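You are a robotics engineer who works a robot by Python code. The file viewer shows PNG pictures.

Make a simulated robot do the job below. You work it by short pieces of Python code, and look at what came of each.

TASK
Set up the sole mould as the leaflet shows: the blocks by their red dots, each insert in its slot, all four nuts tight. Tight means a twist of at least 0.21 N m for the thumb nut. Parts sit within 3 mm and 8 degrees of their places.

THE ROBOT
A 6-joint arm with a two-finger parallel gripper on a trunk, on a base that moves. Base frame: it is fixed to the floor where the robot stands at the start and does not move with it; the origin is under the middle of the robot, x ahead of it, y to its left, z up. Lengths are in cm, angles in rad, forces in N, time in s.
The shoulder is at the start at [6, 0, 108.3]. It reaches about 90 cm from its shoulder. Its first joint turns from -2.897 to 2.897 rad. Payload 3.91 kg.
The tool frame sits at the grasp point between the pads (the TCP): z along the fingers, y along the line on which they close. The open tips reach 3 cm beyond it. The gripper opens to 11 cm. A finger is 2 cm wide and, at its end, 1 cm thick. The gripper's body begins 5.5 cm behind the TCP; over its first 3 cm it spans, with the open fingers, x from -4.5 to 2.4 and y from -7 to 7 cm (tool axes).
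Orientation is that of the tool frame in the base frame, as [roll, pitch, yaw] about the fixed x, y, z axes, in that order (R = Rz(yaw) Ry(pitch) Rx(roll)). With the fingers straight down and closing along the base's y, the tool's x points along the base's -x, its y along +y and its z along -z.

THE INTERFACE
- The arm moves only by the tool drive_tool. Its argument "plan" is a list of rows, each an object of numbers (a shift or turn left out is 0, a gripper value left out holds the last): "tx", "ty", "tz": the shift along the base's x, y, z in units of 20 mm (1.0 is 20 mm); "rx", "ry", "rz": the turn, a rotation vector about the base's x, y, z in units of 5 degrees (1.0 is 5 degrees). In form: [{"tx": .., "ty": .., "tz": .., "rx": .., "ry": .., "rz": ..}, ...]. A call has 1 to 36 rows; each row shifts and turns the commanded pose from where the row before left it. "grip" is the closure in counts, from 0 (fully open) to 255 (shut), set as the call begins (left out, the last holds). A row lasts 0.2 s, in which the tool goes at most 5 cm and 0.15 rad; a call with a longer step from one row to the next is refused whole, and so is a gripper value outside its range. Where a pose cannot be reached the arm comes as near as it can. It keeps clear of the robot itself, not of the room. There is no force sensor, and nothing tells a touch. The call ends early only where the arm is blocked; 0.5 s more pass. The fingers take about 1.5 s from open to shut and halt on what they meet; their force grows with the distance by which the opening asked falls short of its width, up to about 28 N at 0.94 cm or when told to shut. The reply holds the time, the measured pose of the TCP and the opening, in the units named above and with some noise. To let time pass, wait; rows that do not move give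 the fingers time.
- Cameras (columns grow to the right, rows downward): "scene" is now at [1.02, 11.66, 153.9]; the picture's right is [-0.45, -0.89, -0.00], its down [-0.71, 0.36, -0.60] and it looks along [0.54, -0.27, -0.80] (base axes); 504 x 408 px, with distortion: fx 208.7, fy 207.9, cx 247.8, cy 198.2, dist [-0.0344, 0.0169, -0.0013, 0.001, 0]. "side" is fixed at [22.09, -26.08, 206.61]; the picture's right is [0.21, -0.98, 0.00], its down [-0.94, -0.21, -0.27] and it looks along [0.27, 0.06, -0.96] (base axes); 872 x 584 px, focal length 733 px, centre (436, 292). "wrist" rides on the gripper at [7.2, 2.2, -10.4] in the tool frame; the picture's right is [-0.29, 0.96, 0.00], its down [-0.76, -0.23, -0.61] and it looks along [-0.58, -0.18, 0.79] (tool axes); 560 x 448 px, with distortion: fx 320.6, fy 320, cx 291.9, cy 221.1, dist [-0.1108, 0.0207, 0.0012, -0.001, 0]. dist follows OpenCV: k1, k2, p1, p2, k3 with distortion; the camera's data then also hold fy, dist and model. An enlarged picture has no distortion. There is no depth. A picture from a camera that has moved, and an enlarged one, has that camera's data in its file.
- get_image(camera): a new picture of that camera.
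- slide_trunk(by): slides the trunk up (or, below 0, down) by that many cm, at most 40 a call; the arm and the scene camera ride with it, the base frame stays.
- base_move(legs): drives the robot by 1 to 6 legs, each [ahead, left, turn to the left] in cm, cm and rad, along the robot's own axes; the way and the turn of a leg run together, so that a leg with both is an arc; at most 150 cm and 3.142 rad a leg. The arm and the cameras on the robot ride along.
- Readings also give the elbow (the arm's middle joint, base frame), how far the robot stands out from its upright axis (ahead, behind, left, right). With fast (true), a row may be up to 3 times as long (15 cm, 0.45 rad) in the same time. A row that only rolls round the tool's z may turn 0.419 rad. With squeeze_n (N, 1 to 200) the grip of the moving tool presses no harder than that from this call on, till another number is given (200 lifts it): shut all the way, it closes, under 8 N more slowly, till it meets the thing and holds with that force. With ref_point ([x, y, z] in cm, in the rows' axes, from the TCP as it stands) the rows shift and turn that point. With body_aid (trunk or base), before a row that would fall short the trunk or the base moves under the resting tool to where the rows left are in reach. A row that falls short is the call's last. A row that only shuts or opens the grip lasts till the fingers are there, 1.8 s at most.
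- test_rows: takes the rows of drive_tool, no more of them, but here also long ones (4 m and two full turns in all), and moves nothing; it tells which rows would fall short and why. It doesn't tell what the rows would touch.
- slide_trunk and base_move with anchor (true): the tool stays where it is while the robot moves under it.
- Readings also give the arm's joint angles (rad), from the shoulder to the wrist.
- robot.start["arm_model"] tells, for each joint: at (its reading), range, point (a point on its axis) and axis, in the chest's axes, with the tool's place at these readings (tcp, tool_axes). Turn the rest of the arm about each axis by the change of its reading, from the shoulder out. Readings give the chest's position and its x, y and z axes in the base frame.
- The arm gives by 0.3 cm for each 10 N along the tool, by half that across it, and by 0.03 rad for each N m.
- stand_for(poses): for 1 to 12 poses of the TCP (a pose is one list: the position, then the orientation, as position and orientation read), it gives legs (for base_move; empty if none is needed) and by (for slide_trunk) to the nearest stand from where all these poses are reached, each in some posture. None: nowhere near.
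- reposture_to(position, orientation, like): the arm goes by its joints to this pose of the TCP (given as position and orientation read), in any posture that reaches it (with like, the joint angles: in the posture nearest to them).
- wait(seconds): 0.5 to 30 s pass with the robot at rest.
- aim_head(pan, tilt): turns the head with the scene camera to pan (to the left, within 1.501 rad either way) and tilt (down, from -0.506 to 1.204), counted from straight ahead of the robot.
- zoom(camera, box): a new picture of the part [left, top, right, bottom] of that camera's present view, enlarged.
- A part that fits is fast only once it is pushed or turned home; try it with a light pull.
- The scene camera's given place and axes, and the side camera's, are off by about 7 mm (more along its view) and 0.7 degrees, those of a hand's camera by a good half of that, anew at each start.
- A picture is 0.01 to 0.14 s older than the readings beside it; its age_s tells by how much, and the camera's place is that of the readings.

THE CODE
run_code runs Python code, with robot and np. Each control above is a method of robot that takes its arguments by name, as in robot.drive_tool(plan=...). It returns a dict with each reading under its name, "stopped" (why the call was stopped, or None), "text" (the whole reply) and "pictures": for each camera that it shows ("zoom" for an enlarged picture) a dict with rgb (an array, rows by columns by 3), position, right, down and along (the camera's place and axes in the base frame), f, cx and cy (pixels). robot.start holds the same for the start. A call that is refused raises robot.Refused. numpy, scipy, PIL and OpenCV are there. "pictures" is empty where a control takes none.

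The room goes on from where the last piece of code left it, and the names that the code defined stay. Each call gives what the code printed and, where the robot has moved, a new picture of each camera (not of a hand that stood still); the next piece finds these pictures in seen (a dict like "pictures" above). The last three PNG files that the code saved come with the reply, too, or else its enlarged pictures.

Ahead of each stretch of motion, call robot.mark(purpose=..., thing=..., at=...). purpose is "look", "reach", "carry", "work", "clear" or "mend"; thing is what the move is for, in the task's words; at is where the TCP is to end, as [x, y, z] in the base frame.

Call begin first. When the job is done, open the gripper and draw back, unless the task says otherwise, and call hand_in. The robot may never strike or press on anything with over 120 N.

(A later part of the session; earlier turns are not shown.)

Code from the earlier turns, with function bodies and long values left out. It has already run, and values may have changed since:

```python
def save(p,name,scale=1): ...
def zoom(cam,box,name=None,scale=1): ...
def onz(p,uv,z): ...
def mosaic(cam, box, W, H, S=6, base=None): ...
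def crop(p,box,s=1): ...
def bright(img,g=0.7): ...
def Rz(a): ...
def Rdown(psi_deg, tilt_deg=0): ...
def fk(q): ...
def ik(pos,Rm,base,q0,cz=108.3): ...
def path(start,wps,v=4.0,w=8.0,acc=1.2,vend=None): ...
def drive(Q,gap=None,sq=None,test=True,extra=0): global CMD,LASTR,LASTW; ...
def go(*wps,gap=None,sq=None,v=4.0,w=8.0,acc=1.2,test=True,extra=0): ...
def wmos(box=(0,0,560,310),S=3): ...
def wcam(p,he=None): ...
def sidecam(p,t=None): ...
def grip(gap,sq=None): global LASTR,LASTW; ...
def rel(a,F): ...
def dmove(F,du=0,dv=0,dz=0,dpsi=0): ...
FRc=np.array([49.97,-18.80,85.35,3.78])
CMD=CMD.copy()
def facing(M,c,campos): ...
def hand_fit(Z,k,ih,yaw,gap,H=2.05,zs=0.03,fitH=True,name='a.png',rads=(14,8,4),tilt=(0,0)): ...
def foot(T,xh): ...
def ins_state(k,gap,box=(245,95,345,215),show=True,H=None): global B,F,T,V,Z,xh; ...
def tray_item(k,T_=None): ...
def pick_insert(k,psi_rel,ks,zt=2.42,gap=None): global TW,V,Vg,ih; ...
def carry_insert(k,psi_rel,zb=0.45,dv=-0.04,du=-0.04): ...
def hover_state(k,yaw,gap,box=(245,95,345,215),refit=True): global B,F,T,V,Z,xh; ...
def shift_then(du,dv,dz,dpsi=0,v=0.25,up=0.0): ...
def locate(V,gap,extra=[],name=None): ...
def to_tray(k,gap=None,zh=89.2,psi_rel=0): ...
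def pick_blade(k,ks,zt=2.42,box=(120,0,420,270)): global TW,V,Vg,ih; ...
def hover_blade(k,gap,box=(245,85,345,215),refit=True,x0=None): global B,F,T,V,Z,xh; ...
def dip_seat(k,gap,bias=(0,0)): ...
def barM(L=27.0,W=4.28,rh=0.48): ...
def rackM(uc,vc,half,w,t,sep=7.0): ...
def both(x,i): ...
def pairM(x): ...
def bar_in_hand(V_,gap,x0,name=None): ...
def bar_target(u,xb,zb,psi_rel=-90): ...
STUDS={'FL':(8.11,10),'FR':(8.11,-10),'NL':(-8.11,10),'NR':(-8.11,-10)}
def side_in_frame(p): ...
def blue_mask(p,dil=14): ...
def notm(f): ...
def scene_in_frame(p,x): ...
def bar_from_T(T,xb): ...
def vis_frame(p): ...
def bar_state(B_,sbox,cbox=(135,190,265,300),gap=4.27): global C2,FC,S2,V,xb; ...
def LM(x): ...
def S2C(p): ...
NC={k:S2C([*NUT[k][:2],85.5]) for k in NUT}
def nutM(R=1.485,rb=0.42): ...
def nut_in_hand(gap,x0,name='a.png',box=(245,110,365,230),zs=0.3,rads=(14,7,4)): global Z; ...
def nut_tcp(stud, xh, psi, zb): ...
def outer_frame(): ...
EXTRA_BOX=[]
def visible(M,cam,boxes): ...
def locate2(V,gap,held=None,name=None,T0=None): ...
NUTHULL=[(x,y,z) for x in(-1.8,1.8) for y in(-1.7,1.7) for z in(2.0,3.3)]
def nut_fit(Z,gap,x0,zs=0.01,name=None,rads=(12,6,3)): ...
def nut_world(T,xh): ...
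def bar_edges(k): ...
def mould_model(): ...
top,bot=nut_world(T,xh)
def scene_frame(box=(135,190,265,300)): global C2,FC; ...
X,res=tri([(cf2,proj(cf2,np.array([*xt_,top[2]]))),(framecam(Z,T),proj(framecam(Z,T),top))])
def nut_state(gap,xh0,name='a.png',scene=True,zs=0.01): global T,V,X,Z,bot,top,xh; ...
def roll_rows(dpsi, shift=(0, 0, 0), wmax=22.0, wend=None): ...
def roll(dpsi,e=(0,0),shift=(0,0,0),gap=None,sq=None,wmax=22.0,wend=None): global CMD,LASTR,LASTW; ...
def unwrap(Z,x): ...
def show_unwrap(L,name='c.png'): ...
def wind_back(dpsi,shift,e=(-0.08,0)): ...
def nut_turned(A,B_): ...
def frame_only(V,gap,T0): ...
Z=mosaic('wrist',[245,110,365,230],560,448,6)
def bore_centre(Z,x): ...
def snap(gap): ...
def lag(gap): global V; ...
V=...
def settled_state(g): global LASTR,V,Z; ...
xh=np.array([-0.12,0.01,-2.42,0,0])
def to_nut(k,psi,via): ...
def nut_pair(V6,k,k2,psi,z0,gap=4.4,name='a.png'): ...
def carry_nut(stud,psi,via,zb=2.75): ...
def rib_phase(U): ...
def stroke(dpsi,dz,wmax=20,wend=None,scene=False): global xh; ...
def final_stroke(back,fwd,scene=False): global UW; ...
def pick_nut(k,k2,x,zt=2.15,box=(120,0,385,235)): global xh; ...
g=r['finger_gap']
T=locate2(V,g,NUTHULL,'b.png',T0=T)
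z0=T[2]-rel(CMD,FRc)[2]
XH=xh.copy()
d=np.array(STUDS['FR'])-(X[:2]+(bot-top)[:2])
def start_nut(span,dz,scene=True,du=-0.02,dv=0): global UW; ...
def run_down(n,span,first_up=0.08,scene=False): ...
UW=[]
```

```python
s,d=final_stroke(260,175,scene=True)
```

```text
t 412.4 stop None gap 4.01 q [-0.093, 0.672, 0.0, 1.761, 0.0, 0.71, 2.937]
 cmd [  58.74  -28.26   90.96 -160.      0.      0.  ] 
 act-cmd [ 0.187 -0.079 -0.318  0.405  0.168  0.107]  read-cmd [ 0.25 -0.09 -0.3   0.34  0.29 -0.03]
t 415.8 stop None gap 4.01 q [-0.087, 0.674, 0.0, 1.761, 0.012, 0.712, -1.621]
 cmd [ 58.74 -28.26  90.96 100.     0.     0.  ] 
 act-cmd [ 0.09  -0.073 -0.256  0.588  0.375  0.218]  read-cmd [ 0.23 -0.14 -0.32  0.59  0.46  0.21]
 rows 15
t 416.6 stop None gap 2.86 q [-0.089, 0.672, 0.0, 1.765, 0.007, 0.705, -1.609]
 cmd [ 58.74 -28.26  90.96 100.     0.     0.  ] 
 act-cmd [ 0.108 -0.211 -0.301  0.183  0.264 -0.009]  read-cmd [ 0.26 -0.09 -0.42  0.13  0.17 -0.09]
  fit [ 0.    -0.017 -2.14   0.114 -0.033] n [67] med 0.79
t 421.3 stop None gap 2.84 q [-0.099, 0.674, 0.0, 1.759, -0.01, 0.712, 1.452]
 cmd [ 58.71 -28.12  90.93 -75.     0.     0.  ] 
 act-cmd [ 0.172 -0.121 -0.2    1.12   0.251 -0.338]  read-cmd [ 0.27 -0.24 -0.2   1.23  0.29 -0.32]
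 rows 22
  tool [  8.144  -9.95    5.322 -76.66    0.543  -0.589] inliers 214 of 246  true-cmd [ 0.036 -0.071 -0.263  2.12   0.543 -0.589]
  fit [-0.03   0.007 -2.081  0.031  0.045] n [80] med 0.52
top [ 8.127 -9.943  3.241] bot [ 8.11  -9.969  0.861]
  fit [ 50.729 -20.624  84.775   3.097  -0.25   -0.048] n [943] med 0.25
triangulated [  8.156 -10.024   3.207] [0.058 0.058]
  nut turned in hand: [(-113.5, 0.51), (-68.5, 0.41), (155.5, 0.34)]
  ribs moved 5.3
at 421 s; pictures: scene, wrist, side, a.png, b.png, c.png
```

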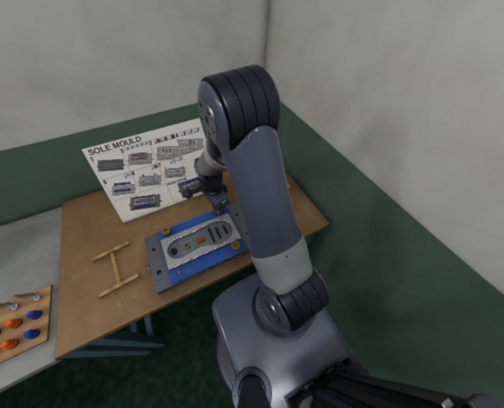

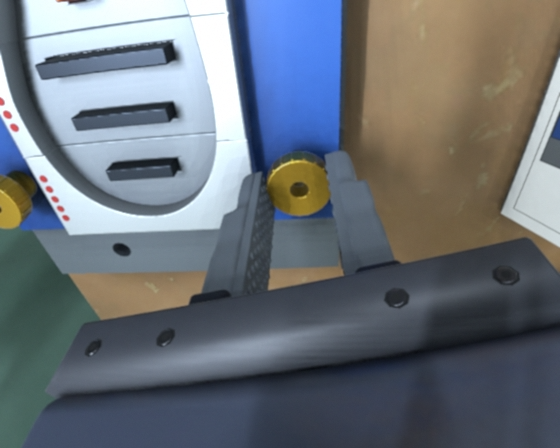

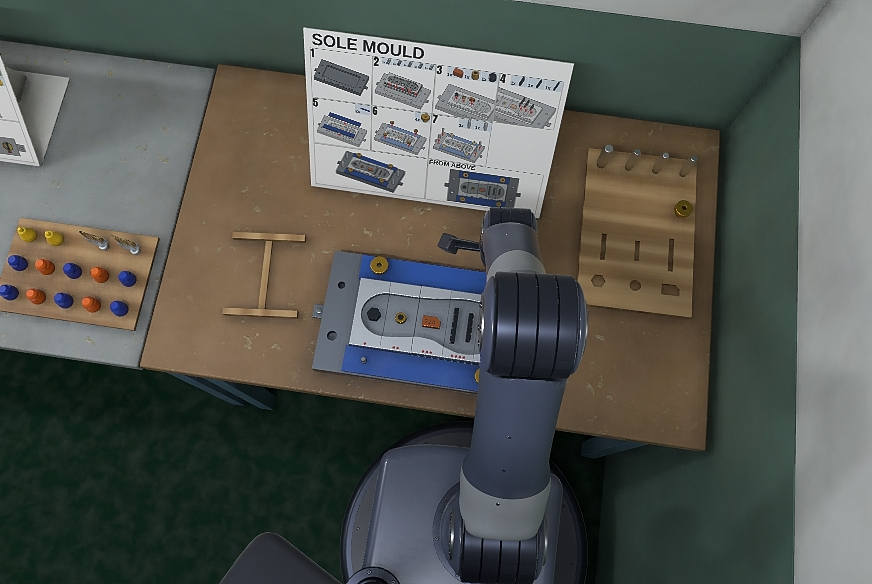

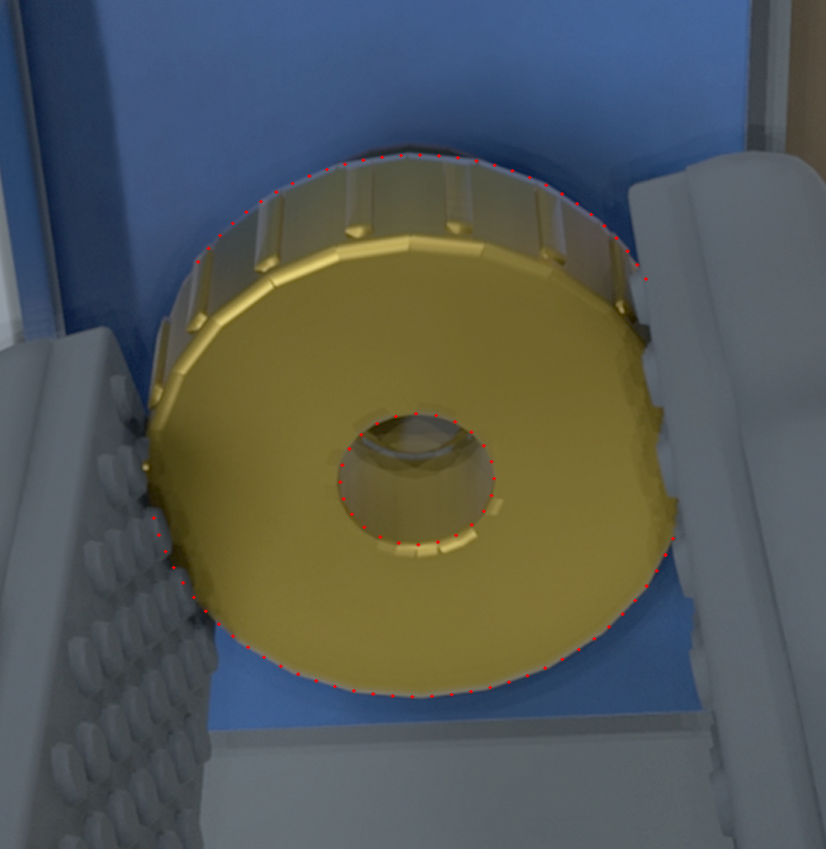

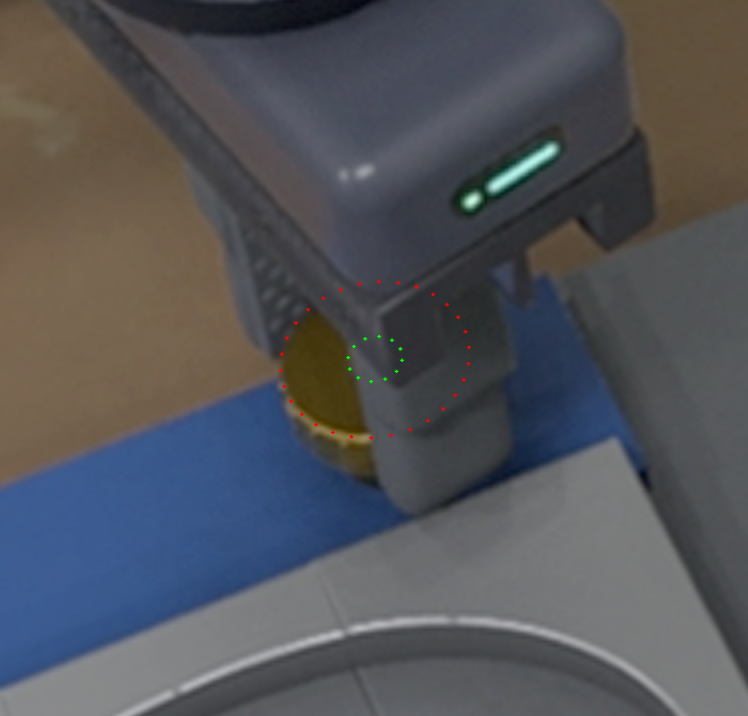

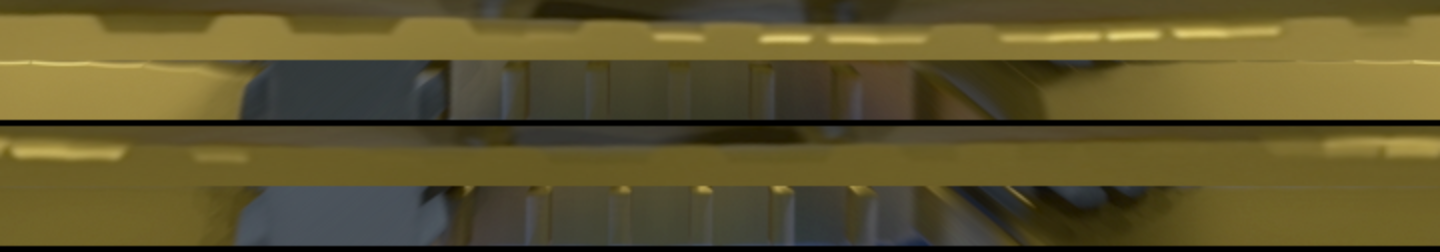

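```python
sp_=sidecam(robot.get_image(camera='side')['pictures']['side'])
q,_=ik([80.02,-53.4,90.4],Rdown(62),(13.5,-34.8,0.056),np.array([0.365,1.192,0,0.714,0.005,1.232,-1.395]))
_,_,pts=fk(q); print((pts@Rz(0.056).T+[13.5,-34.8,108.3]).round(1))
for z in(108,112,116,120): print(z,onz(sp_,np.array([742,128.]),z).round(1),onz(sp_,np.array([732,203.]),z-10).round(1))
W1=zoom('side',[690,20,872,250]); save(bright(W1['rgb'],0.6),'a.png',1.5)
# wall: boundary of green and grey paint, seen by both fixed cameras
C0=robot.get_image(camera='scene')['pictures']['scene']; save(bright(crop(C0,(200,40,440,280),4)['rgb'],0.6),'b.png')
print(onz(sp_,np.array([720,130.]),82.1),onz(sp_,np.array([706,449.]),82.1))
```

```text
[[ 19.5 -34.4  91.8]
 [ 19.5 -34.4 108.3]
 [ 29.2 -37.5 112.4]
 [ 50.7 -44.2 124.7]
 [ 59.4 -46.9 118.4]
 [ 80.  -53.4 110.9]
 [ 80.  -53.4 103.9]]
108 [ 83.8 -59.4 108. ] [ 76.4 -62.6  98. ]
112 [ 81.3 -58.  112. ] [ 74.4 -61.2 102. ]
116 [ 78.8 -56.6 116. ] [ 72.4 -59.8 106. ]
120 [ 76.3 -55.2 120. ] [ 70.4 -58.5 110. ]
[ 98.8089098  -64.44255443  82.1       ] [ 39.19569722 -68.1909034   82.1       ]
at 421 s; pictures: a.png, b.png
```

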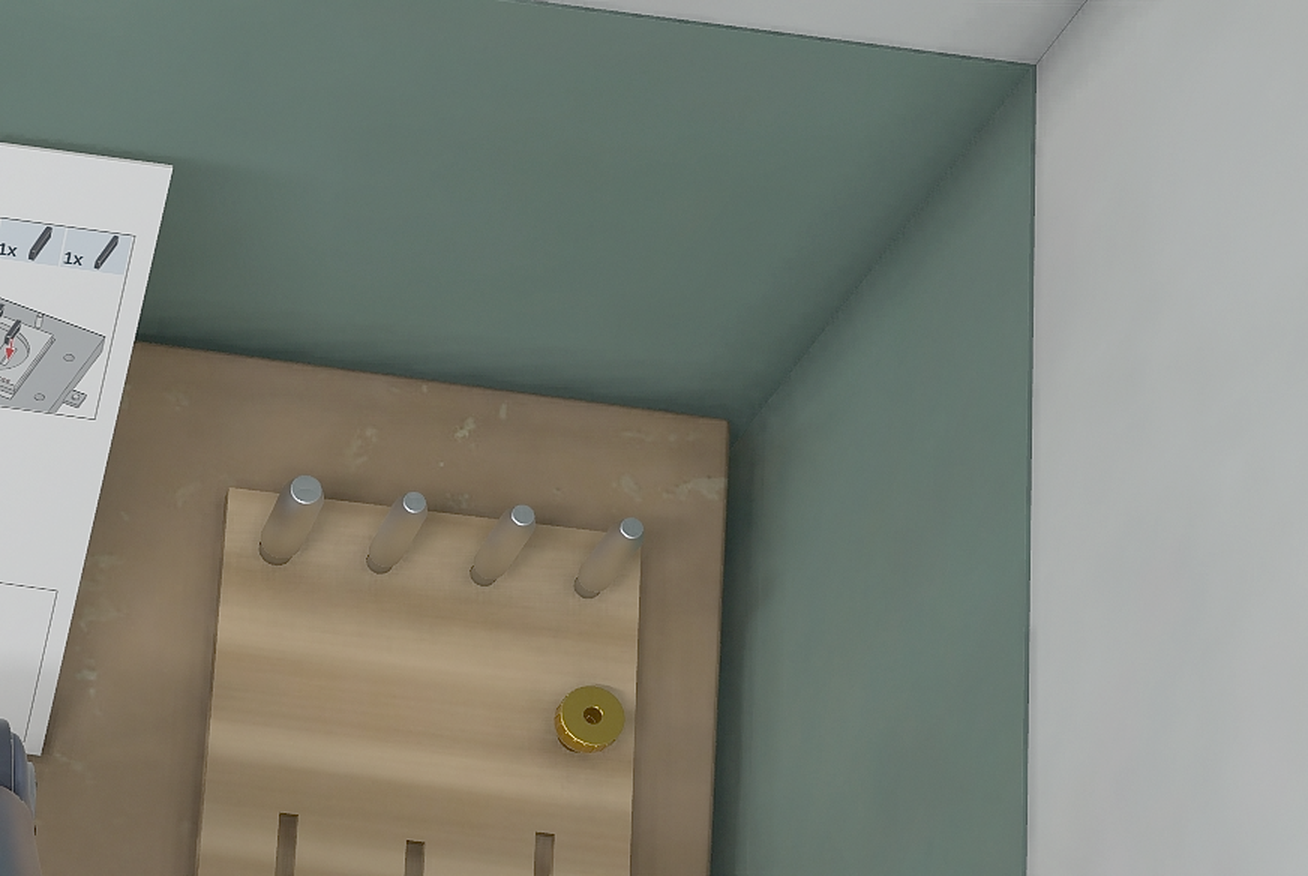

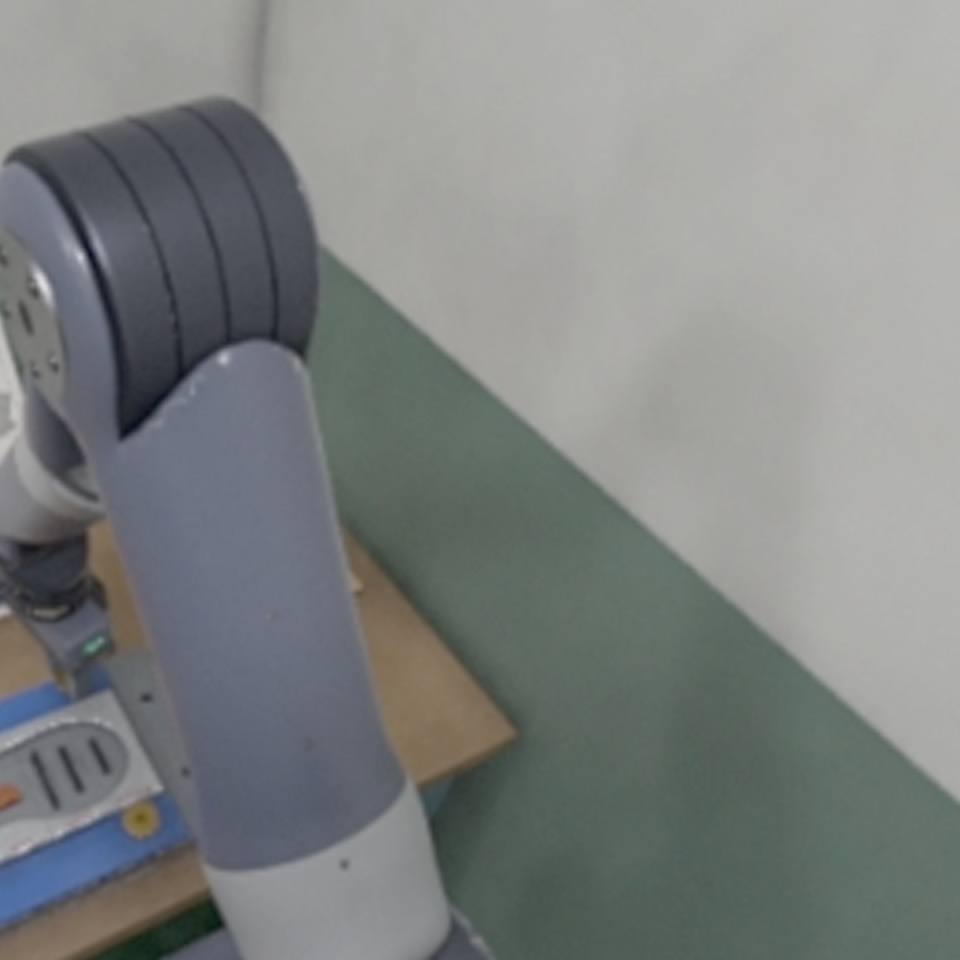

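```python
robot.mark(purpose="clear", thing="thumb nut", at=[CMD[0],CMD[1],94.0])
grip(4.4)
EXTRA_BOX.append(((8.11-1.5,-10-1.5,0.8),(8.11+1.5,-10+1.5,3.2)))
k=4; psi=-60; n=NC[4]
robot.mark(purpose="reach", thing="thumb nut", at=[round(n[0],2),round(n[1],2),87.9])
d=n[:2]-CMD[:2]; e=d/np.linalg.norm(d)
Q=path(CMD,[(CMD[0],CMD[1],CMD[2]+1.5),(*(CMD[:2]+3.5*e),94.0,CMD[3]+1),(*(n[:2]-4*e),93.0,psi),(n[0]-0.03,n[1]+0.12,90.4,psi)],v=4,w=8.3,acc=1.1); print(len(Q))
r=drive(Q,extra=1)
V6=wmos((215,60,385,235),S=6)
x=nut_pair(V6,4,None,psi,-4.6)
```

```text
t 421.9 stop None gap 4.44 q [-0.101, 0.672, 0.0, 1.765, -0.017, 0.703, 1.477]
 cmd [ 58.71 -28.12  90.93 -75.     0.     0.  ] 
 act-cmd [ 0.07  -0.026 -0.324  0.076  0.568  0.013]  read-cmd [ 0.3  -0.25 -0.25  0.02  0.69  0.15]
15
t 425.8 stop None gap 4.44 q [0.431, 1.251, 0.0, 0.588, -0.002, 1.293, 0.665]
 cmd [ 80.16 -58.3   90.4  -60.     0.     0.  ] 
 act-cmd [ 0.154 -0.183 -0.32   0.538  0.343  0.095]  read-cmd [ 0.25 -0.18 -0.37  0.49  0.34  0.09]
  fit [-0.165 -0.07  -4.5    0.   ] n [90] med 0.86
at 426 s; pictures: scene, wrist, side, a.png
```

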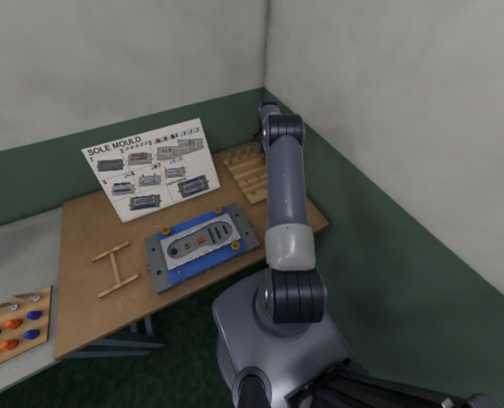

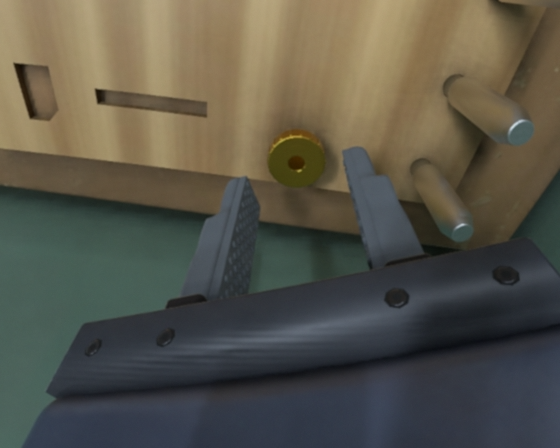

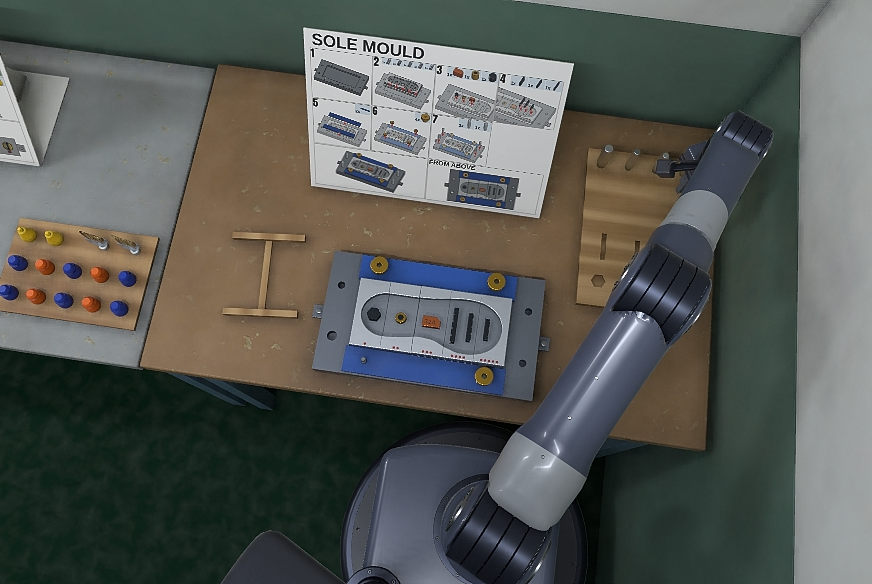

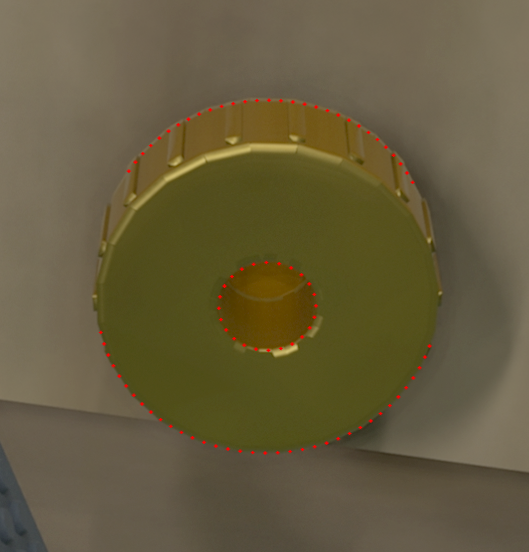

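```python
PINV=[wcam(wmos((390,50,560,260),S=6))]; S4=mosaic('side',[300,235,560,415],872,584,5)
r=pick_nut(4,None,np.array([-0.13,-0.06,-4.56]),box=(225,100,375,235)); XH=xh.copy()
r=carry_nut('NL',85,(60,-36),zb=2.8); g=r['finger_gap']
nut_state(g,XH,scene=False)
T=locate2(V,g,NUTHULL,'b.png',T0=T)
C3=zoom('scene',[135,235,225,310]); save(bright(C3['rgb'],0.6),'c.png',2)
```

```text
t 427.2 stop None gap 4.44 q [0.433, 1.286, 0.0, 0.593, -0.002, 1.255, 0.665]
 cmd [ 80.08 -58.28  87.99 -60.     0.     0.  ] 
 act-cmd [ 0.211 -0.016 -0.268  0.481  0.413  0.005]  read-cmd [ 0.31 -0.14 -0.37  0.49  0.34  0.09]
  fit [-0.152 -0.06  -2.128  0.   ] n [90] med 0.72
t 427.9 stop None gap 2.7 q [0.433, 1.288, 0.0, 0.592, -0.003, 1.258, 0.663]
 cmd [ 80.08 -58.28  87.99 -60.     0.     0.  ] 
 act-cmd [ 0.123  0.002 -0.282  0.437  0.131 -0.041]  read-cmd [ 0.27 -0.18 -0.37  0.44  0.23  0.02]
  fit [-0.109 -0.006 -2.121  0.074  0.047] n [74] med 1.02
25
t 434.2 stop None gap 2.7 q [-0.787, 0.513, 0.0, 1.981, 0.003, 0.644, -0.648]
 cmd [41.23 -9.26 92.84 85.    0.    0.  ] 
 act-cmd [ 0.014 -0.089 -0.454  0.335  0.147  0.017]  read-cmd [ 0.38 -0.18 -0.49  0.29  0.23  0.03]
  tool [-8.091 10.117  7.162 81.603  0.42  -0.303] inliers 256 of 351  true-cmd [-0.002  0.017 -0.329  0.383  0.42  -0.303]
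  fit [-0.119 -0.006 -2.113 -0.006 -0.016] n [71] med 0.84
top [-8.09  10.011  5.048] bot [-8.074 10.027  2.668]
  tool [-8.091 10.116  7.162 81.604  0.422 -0.303] inliers 256 of 351  true-cmd [-0.002  0.017 -0.329  0.384  0.422 -0.303]
at 434 s; pictures: scene, wrist, side, a.png, b.png, c.png
```

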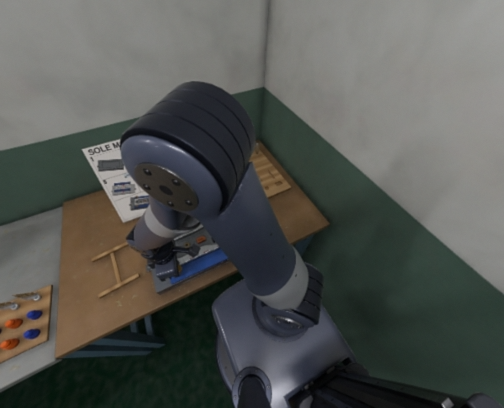

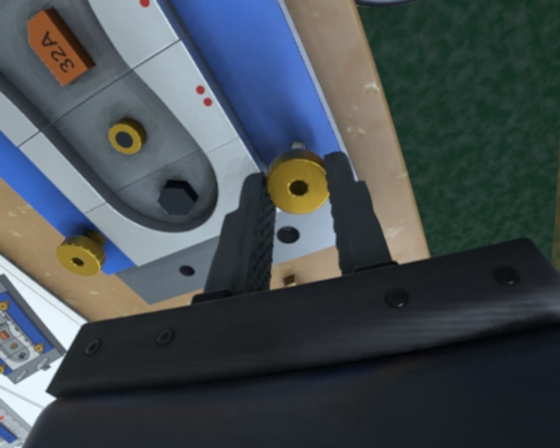

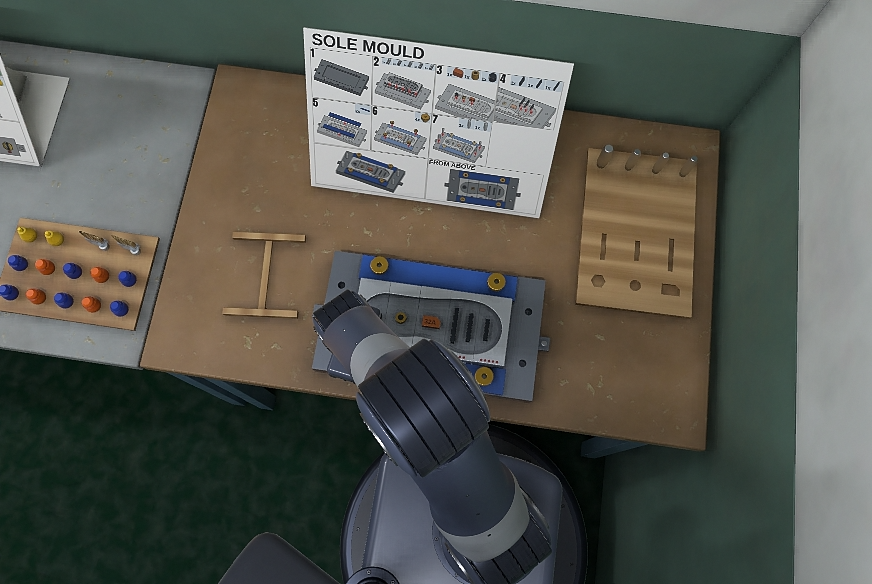

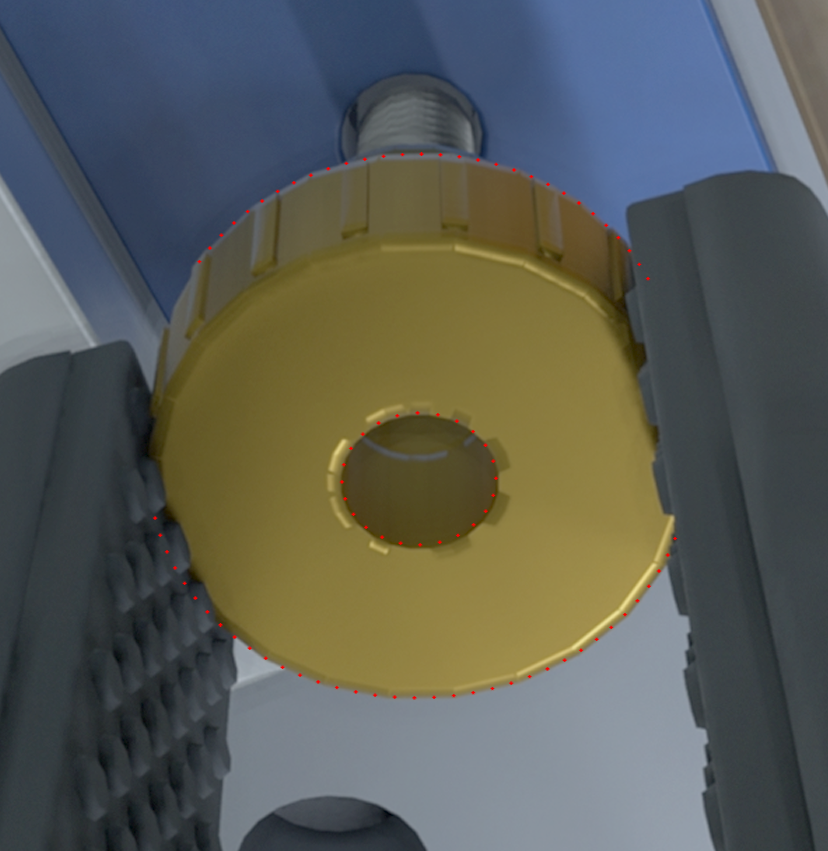

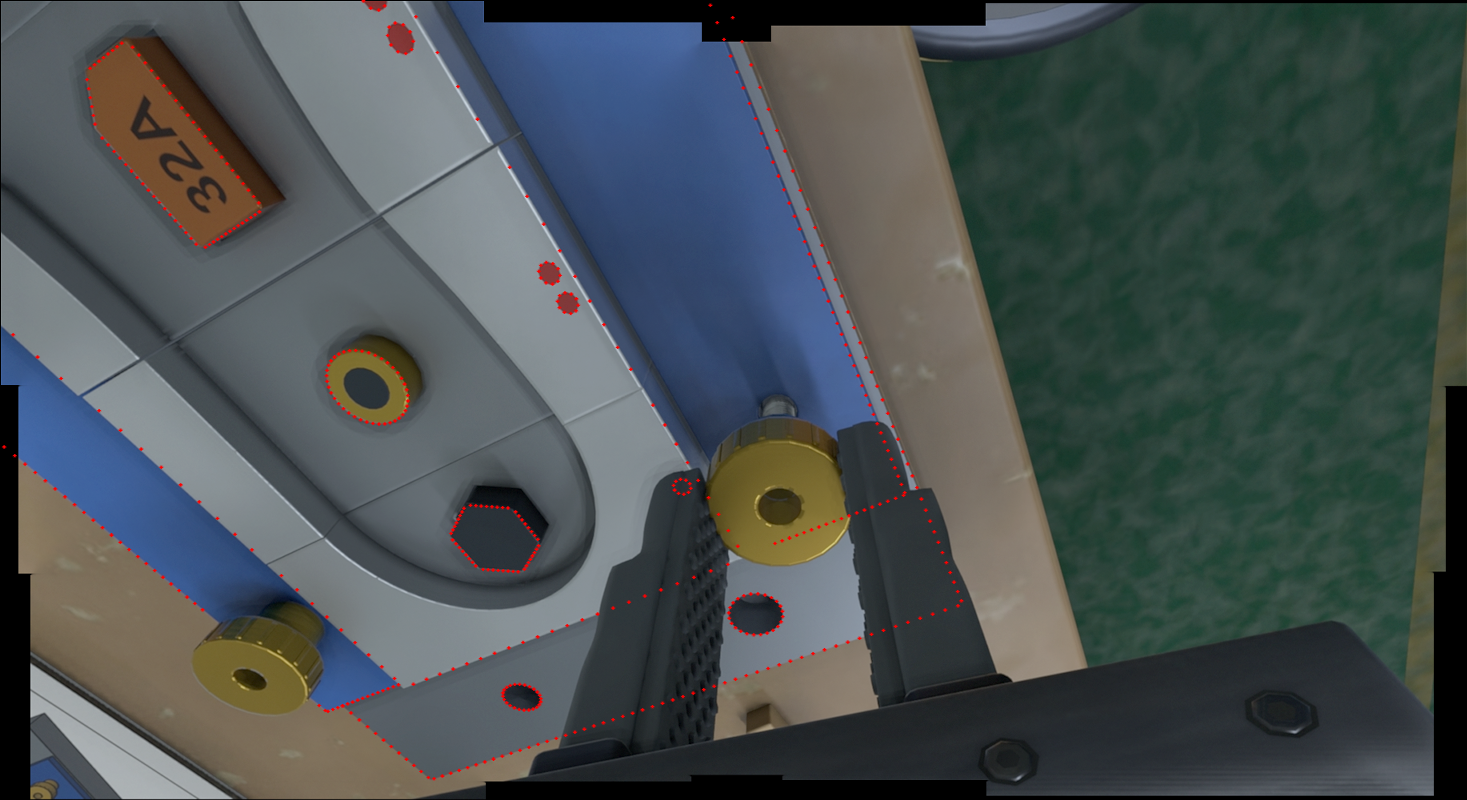

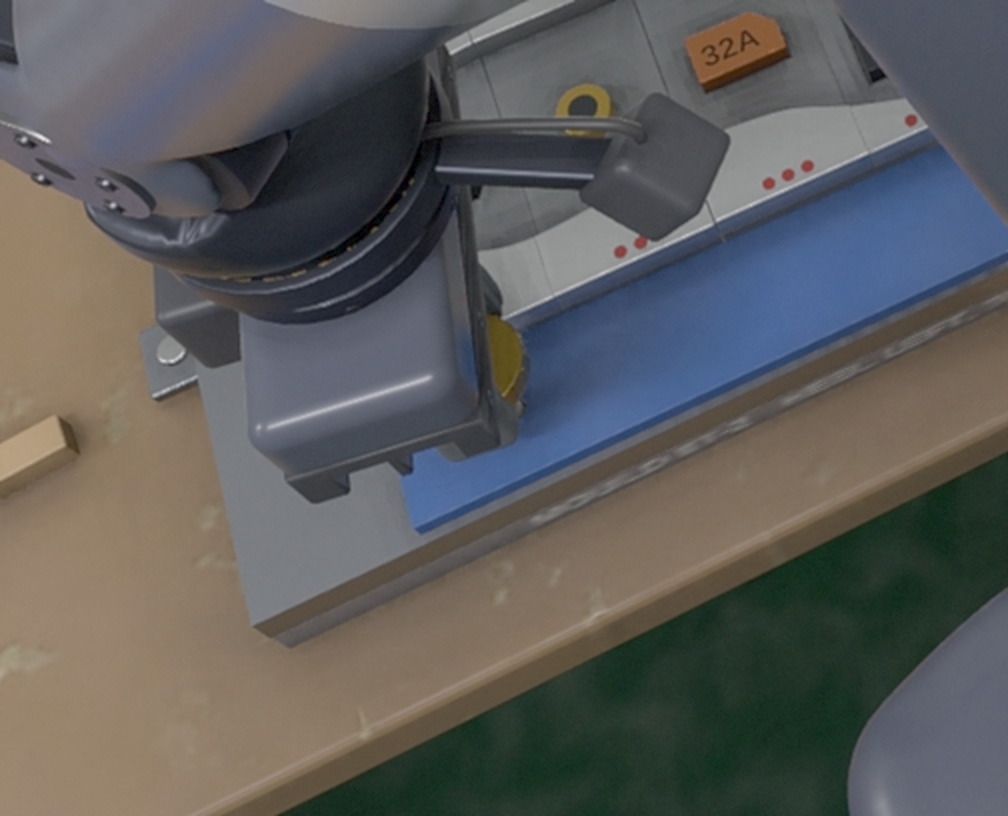

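```python
z0=T[2]-rel(CMD,FRc)[2]; XH=xh.copy()
r=shift_then(-0.06,0.01,-0.62,0,v=0.2)
nut_state(g,XH,scene=False); print('z lag',T[2]-rel(CMD,FRc)[2]-z0)
```

```text
t 435.8 stop None gap 2.7 q [-0.791, 0.527, 0.0, 1.986, 0.003, 0.625, -0.644]
 cmd [41.17 -9.25 92.22 85.    0.    0.  ] 
 act-cmd [ 0.237 -0.068 -0.372  0.33   0.074 -0.005]  read-cmd [ 0.29 -0.21 -0.42  0.29  0.23 -0.09]
  tool [-8.156 10.146  6.529 81.637  0.407 -0.341] inliers 255 of 350  true-cmd [-0.006  0.037 -0.342  0.417  0.407 -0.341]
  fit [-0.122  0.    -2.104  0.004  0.011] n [71] med 0.64
top [-8.159 10.038  4.424] bot [-8.143 10.053  2.044]
z lag -0.012658552300573334
at 436 s; pictures: scene, wrist, side, a.png
```

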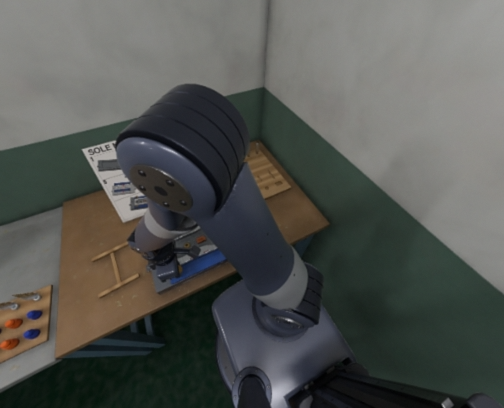

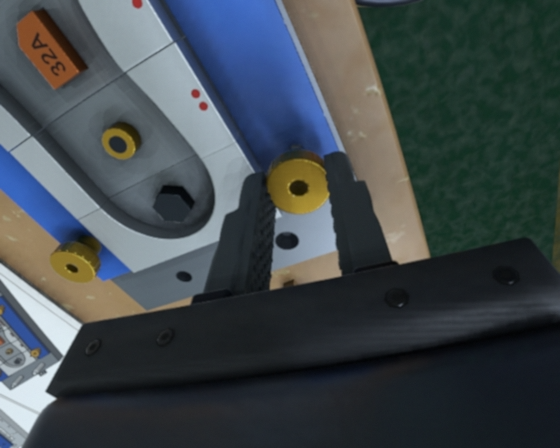

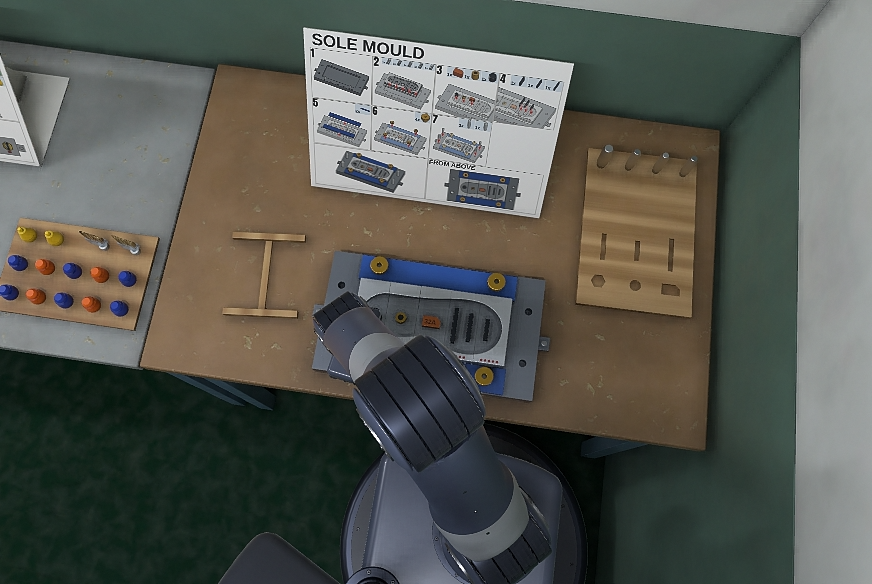

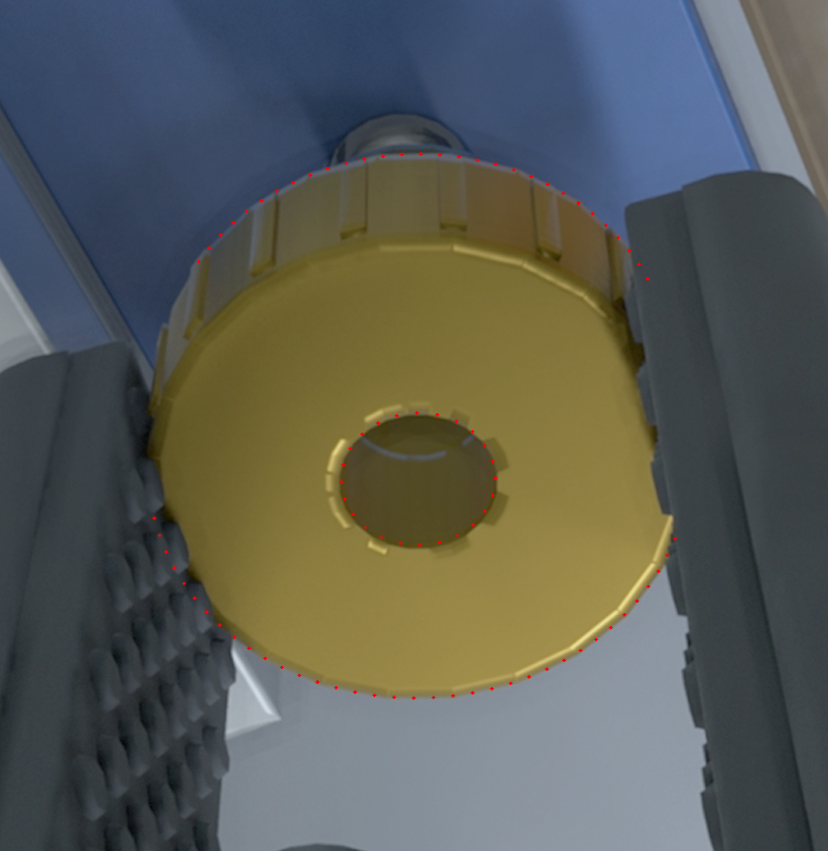

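```python
start_nut(206,-1.08,scene=False,du=0.03,dv=-0.04)
```

```text
t 437.2 stop None gap 2.7 q [-0.789, 0.548, 0.0, 1.988, 0.003, 0.6, -0.646]
 cmd [41.2  -9.29 91.14 85.    0.    0.  ] 
 act-cmd [ 0.081 -0.256  0.012  0.374  0.211 -0.17 ]  read-cmd [ 0.19 -0.06  0.09  0.29  0.34 -0.09]
  tool [-8.121 10.094  5.846 81.625  0.481 -0.364] inliers 231 of 326  true-cmd [-0.001  0.024  0.055  0.405  0.481 -0.364]
  fit [-0.131  0.003 -2.106  0.009  0.004] n [72] med 0.61
top [-8.127  9.98   3.739] bot [-8.109  9.998  1.359]
z lag 0.3839345428050862
t 440.3 stop None gap 2.69 q [-0.787, 0.55, 0.0, 1.984, 0.002, 0.609, 2.943]
 cmd [  41.17   -9.4    91.14 -121.      0.      0.  ] 
 act-cmd [ 0.271  0.131  0.013  0.701  0.22  -0.166]  read-cmd [ 0.24 -0.17 -0.02  0.76  0.23 -0.03]
 rows 14
  tool [  -8.127    9.918    5.789 -123.364    0.242   -0.329] inliers 199 of 269  true-cmd [ 0.037 -0.042 -0.002  1.416  0.242 -0.329]
  fit [-0.131  0.004 -2.102  0.001 -0.001] n [79] med 0.58
top [-8.067 10.025  3.686] bot [-8.084 10.024  1.307]
z lag 0.327352623805762 sank 0.05251139645599334 0.05658191899932419
  nut turned in hand: [(-89.5, 0.5), (178.5, 0.48), (-135.5, 0.38)]
ribs -0.3244390230772538
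at 440 s; pictures: scene, wrist, side, a.png, c.png
```

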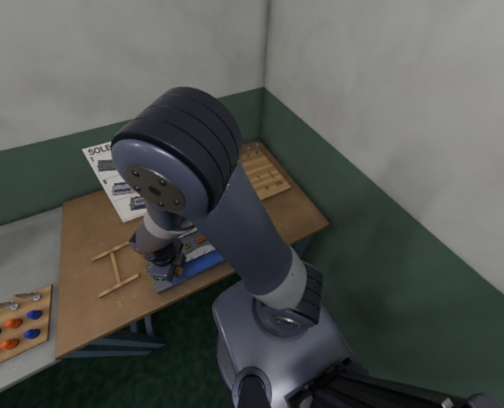

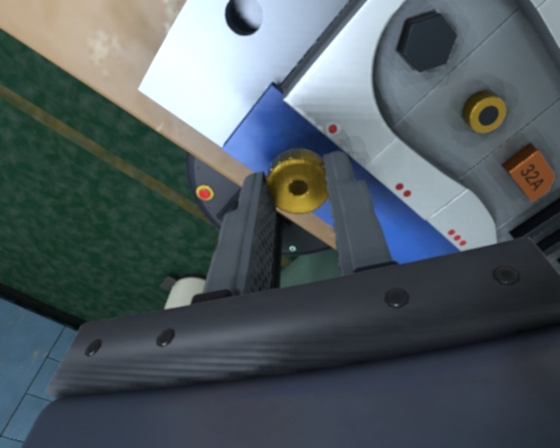

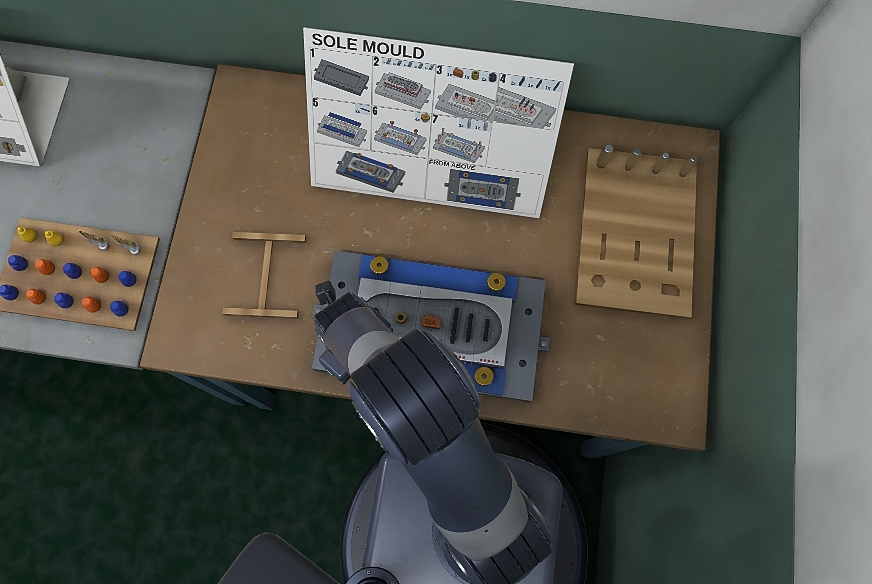

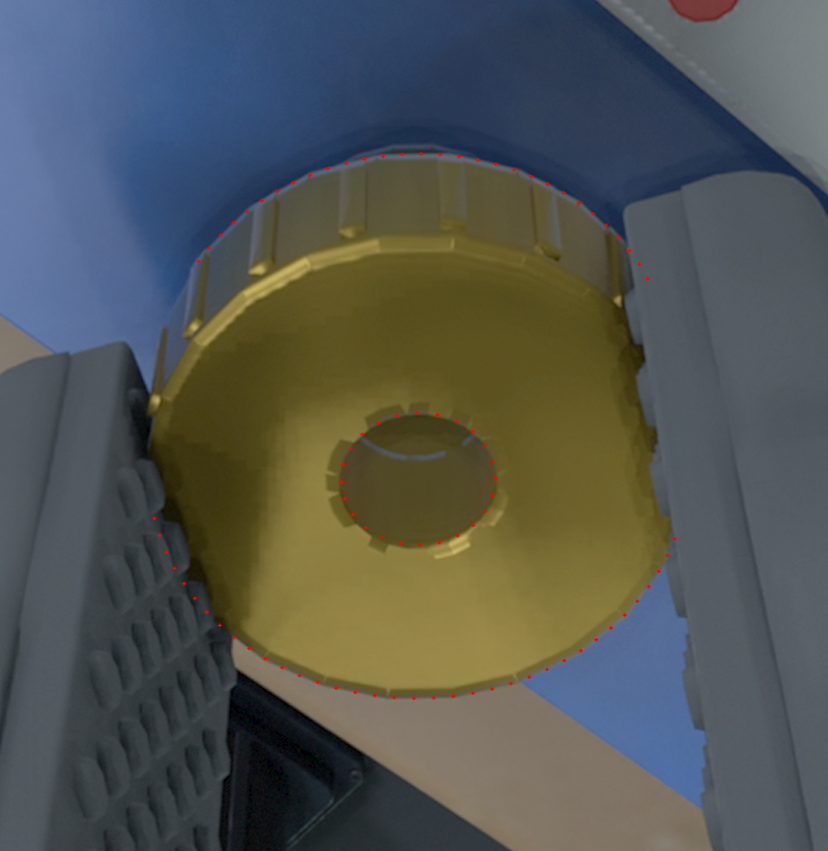

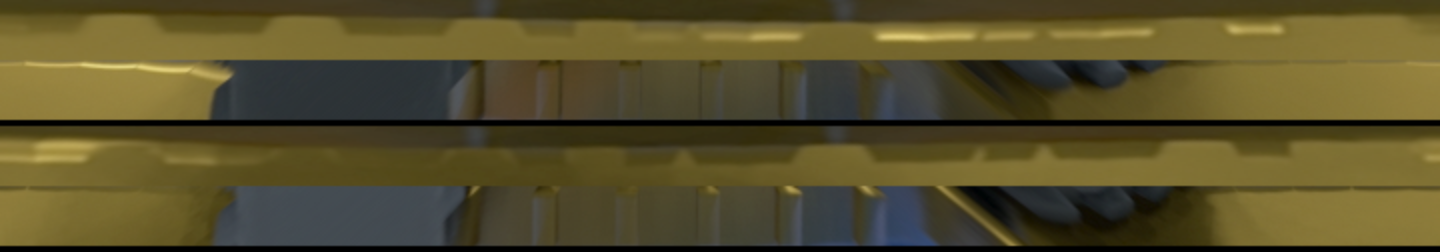

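```python
UW=[]; run_down(3,339,first_up=0.27,scene=False); show_unwrap(UW)
```

```text
t 440.9 stop None gap 4.02 q [-0.787, 0.555, 0.0, 1.988, 0.002, 0.602, 2.951]
 cmd [  41.17   -9.4    91.14 -121.      0.      0.  ] 
 act-cmd [ 0.103 -0.232 -0.299  0.097  0.291 -0.154]  read-cmd [ 0.3  -0.26 -0.3   0.19  0.29 -0.03]
t 445.0 stop None gap 4.02 q [-0.789, 0.552, 0.0, 1.981, 0.005, 0.62, -2.971]
 cmd [ 41.17  -9.4   91.41 218.     0.     0.  ] 
 act-cmd [ 0.185 -0.013 -0.302  0.384  0.597 -0.094]  read-cmd [ 0.27 -0.2  -0.39  0.39  0.63  0.03]
 rows 19
t 445.8 stop None gap 2.89 q [-0.787, 0.548, 0.0, 1.988, 0.009, 0.611, -2.974]
 cmd [ 41.17  -9.4   91.41 218.     0.     0.  ] 
 act-cmd [ 0.166 -0.099 -0.251  0.367  0.246 -0.257]  read-cmd [ 0.3  -0.24 -0.28  0.39  0.23 -0.32]
  fit [-0.211  0.001 -2.179  0.079  0.048] n [67] med 0.91
t 450.5 stop None gap 2.89 q [-0.789, 0.553, 0.0, 1.984, 0.002, 0.611, 2.946]
 cmd [  41.21   -9.43   91.29 -121.      0.      0.  ] 
 act-cmd [ 0.1   -0.131 -0.249  0.543  0.396 -0.119]  read-cmd [ 0.22 -0.18 -0.32  0.42  0.4  -0.09]
 rows 21
  tool [  -8.169    9.854    5.717 -124.117    0.421   -0.345] inliers 196 of 267  true-cmd [-0.042 -0.07  -0.227  0.663  0.421 -0.345]
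  fit [-0.228  0.005 -2.129  0.1    0.037] n [83] med 0.48
top [-8.057 10.034  3.587] bot [-8.075 10.03   1.207]
  nut turned in hand: [(-90.0, 0.61), (0.5, 0.48), (-45.0, 0.4)]
  ribs moved -0.9
== stroke 2 top [-8.057 10.034  3.587] tool z 5.72
t 451.2 stop None gap 4.03 q [-0.785, 0.553, 0.0, 1.983, 0.002, 0.614, 2.946]
 cmd [  41.21   -9.43   91.29 -121.      0.      0.  ] 
 act-cmd [ 0.222 -0.03  -0.305  0.411  0.422 -0.143]  read-cmd [ 0.37 -0.07 -0.28  0.3   0.46 -0.09]
t 455.6 stop None gap 4.03 q [-0.789, 0.552, 0.0, 1.984, -0.002, 0.613, -2.965]
 cmd [ 41.21  -9.43  91.29 218.     0.     0.  ] 
 act-cmd [ 0.297  0.113 -0.217  0.329  0.284  0.253]  read-cmd [ 0.32 -0.06 -0.25  0.27  0.4   0.09]
 rows 19
t 456.3 stop None gap 2.72 q [-0.789, 0.553, 0.0, 1.984, -0.002, 0.613, -2.965]
 cmd [ 41.21  -9.43  91.29 218.     0.     0.  ] 
 act-cmd [ 0.229  0.02  -0.275  0.568  0.35   0.158]  read-cmd [ 0.24 -0.06 -0.45  0.5   0.57  0.21]
  fit [-0.111 -0.017 -2.318  0.23   0.066] n [64] med 0.82
t 460.8 stop None gap 2.71 q [-0.791, 0.555, 0.0, 1.988, -0.005, 0.602, 2.958]
 cmd [  41.22   -9.44   91.18 -121.      0.      0.  ] 
 act-cmd [ 0.19   0.095 -0.287  0.408  0.203  0.174]  read-cmd [ 0.24 -0.12 -0.3   0.42  0.29  0.21]
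 rows 21
  tool [  -8.164    9.878    5.585 -123.373    0.243   -0.063] inliers 184 of 264  true-cmd [-0.047 -0.035 -0.24   1.407  0.243 -0.063]
  fit [-0.184  0.001 -2.13   0.021 -0.038] n [78] med 0.55
top [-8.068 10.026  3.454] bot [-8.077 10.02   1.074]
  nut turned in hand: [(-90.0, 0.45), (1.0, 0.43), (-44.5, 0.43)]
  ribs moved -0.3
== stroke 3 top [-8.068 10.026  3.454] tool z 5.58
t 461.4 stop None gap 4.02 q [-0.791, 0.555, 0.0, 1.991, -0.007, 0.6, 2.96]
 cmd [  41.22   -9.44   91.18 -121.      0.      0.  ] 
 act-cmd [ 0.094 -0.061 -0.404  0.19   0.378  0.172]  read-cmd [ 0.08 -0.27 -0.41  0.13  0.23  0.26]
t 465.5 stop None gap 4.02 q [-0.787, 0.557, 0.0, 1.986, 0.003, 0.607, -2.972]
 cmd [ 41.22  -9.44  91.18 218.     0.     0.  ] 
 act-cmd [ 0.225  0.041 -0.305  0.446  0.3   -0.058]  read-cmd [ 0.25 -0.22 -0.32  0.56  0.52  0.03]
 rows 19
t 466.3 stop None gap 2.92 q [-0.789, 0.559, 0.0, 1.984, 0.003, 0.607, -2.972]
 cmd [ 41.22  -9.44  91.18 218.     0.     0.  ] 
 act-cmd [ 0.216  0.001 -0.319  0.534  0.457  0.025]  read-cmd [ 0.21 -0.14 -0.32  0.56  0.52  0.03]
  fit [-0.123 -0.021 -2.252  0.154  0.045] n [67] med 0.81
t 470.9 stop None gap 2.92 q [-0.789, 0.56, 0.0, 1.988, -0.002, 0.599, 2.953]
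 cmd [  41.23   -9.46   91.06 -121.      0.      0.  ] 
 act-cmd [ 0.142  0.155 -0.304  0.4    0.337 -0.022]  read-cmd [ 0.11 -0.22 -0.43  0.42  0.34 -0.03]
 rows 21
  tool [  -8.163    9.863    5.379 -124.185    0.333   -0.223] inliers 177 of 259  true-cmd [-0.06  -0.037 -0.328  0.595  0.333 -0.223]
  fit [-0.198 -0.001 -2.048  0.005 -0.033] n [82] med 0.56
top [-8.066 10.022  3.33 ] bot [-8.082 10.016  0.95 ]
  nut turned in hand: [(-1.0, 0.56), (-89.0, 0.41), (-44.5, 0.41)]
  ribs moved -0.2
== stroke 4 top [-8.066 10.022  3.33 ] tool z 5.38
at 471 s; pictures: scene, wrist, side, a.png, c.png
```

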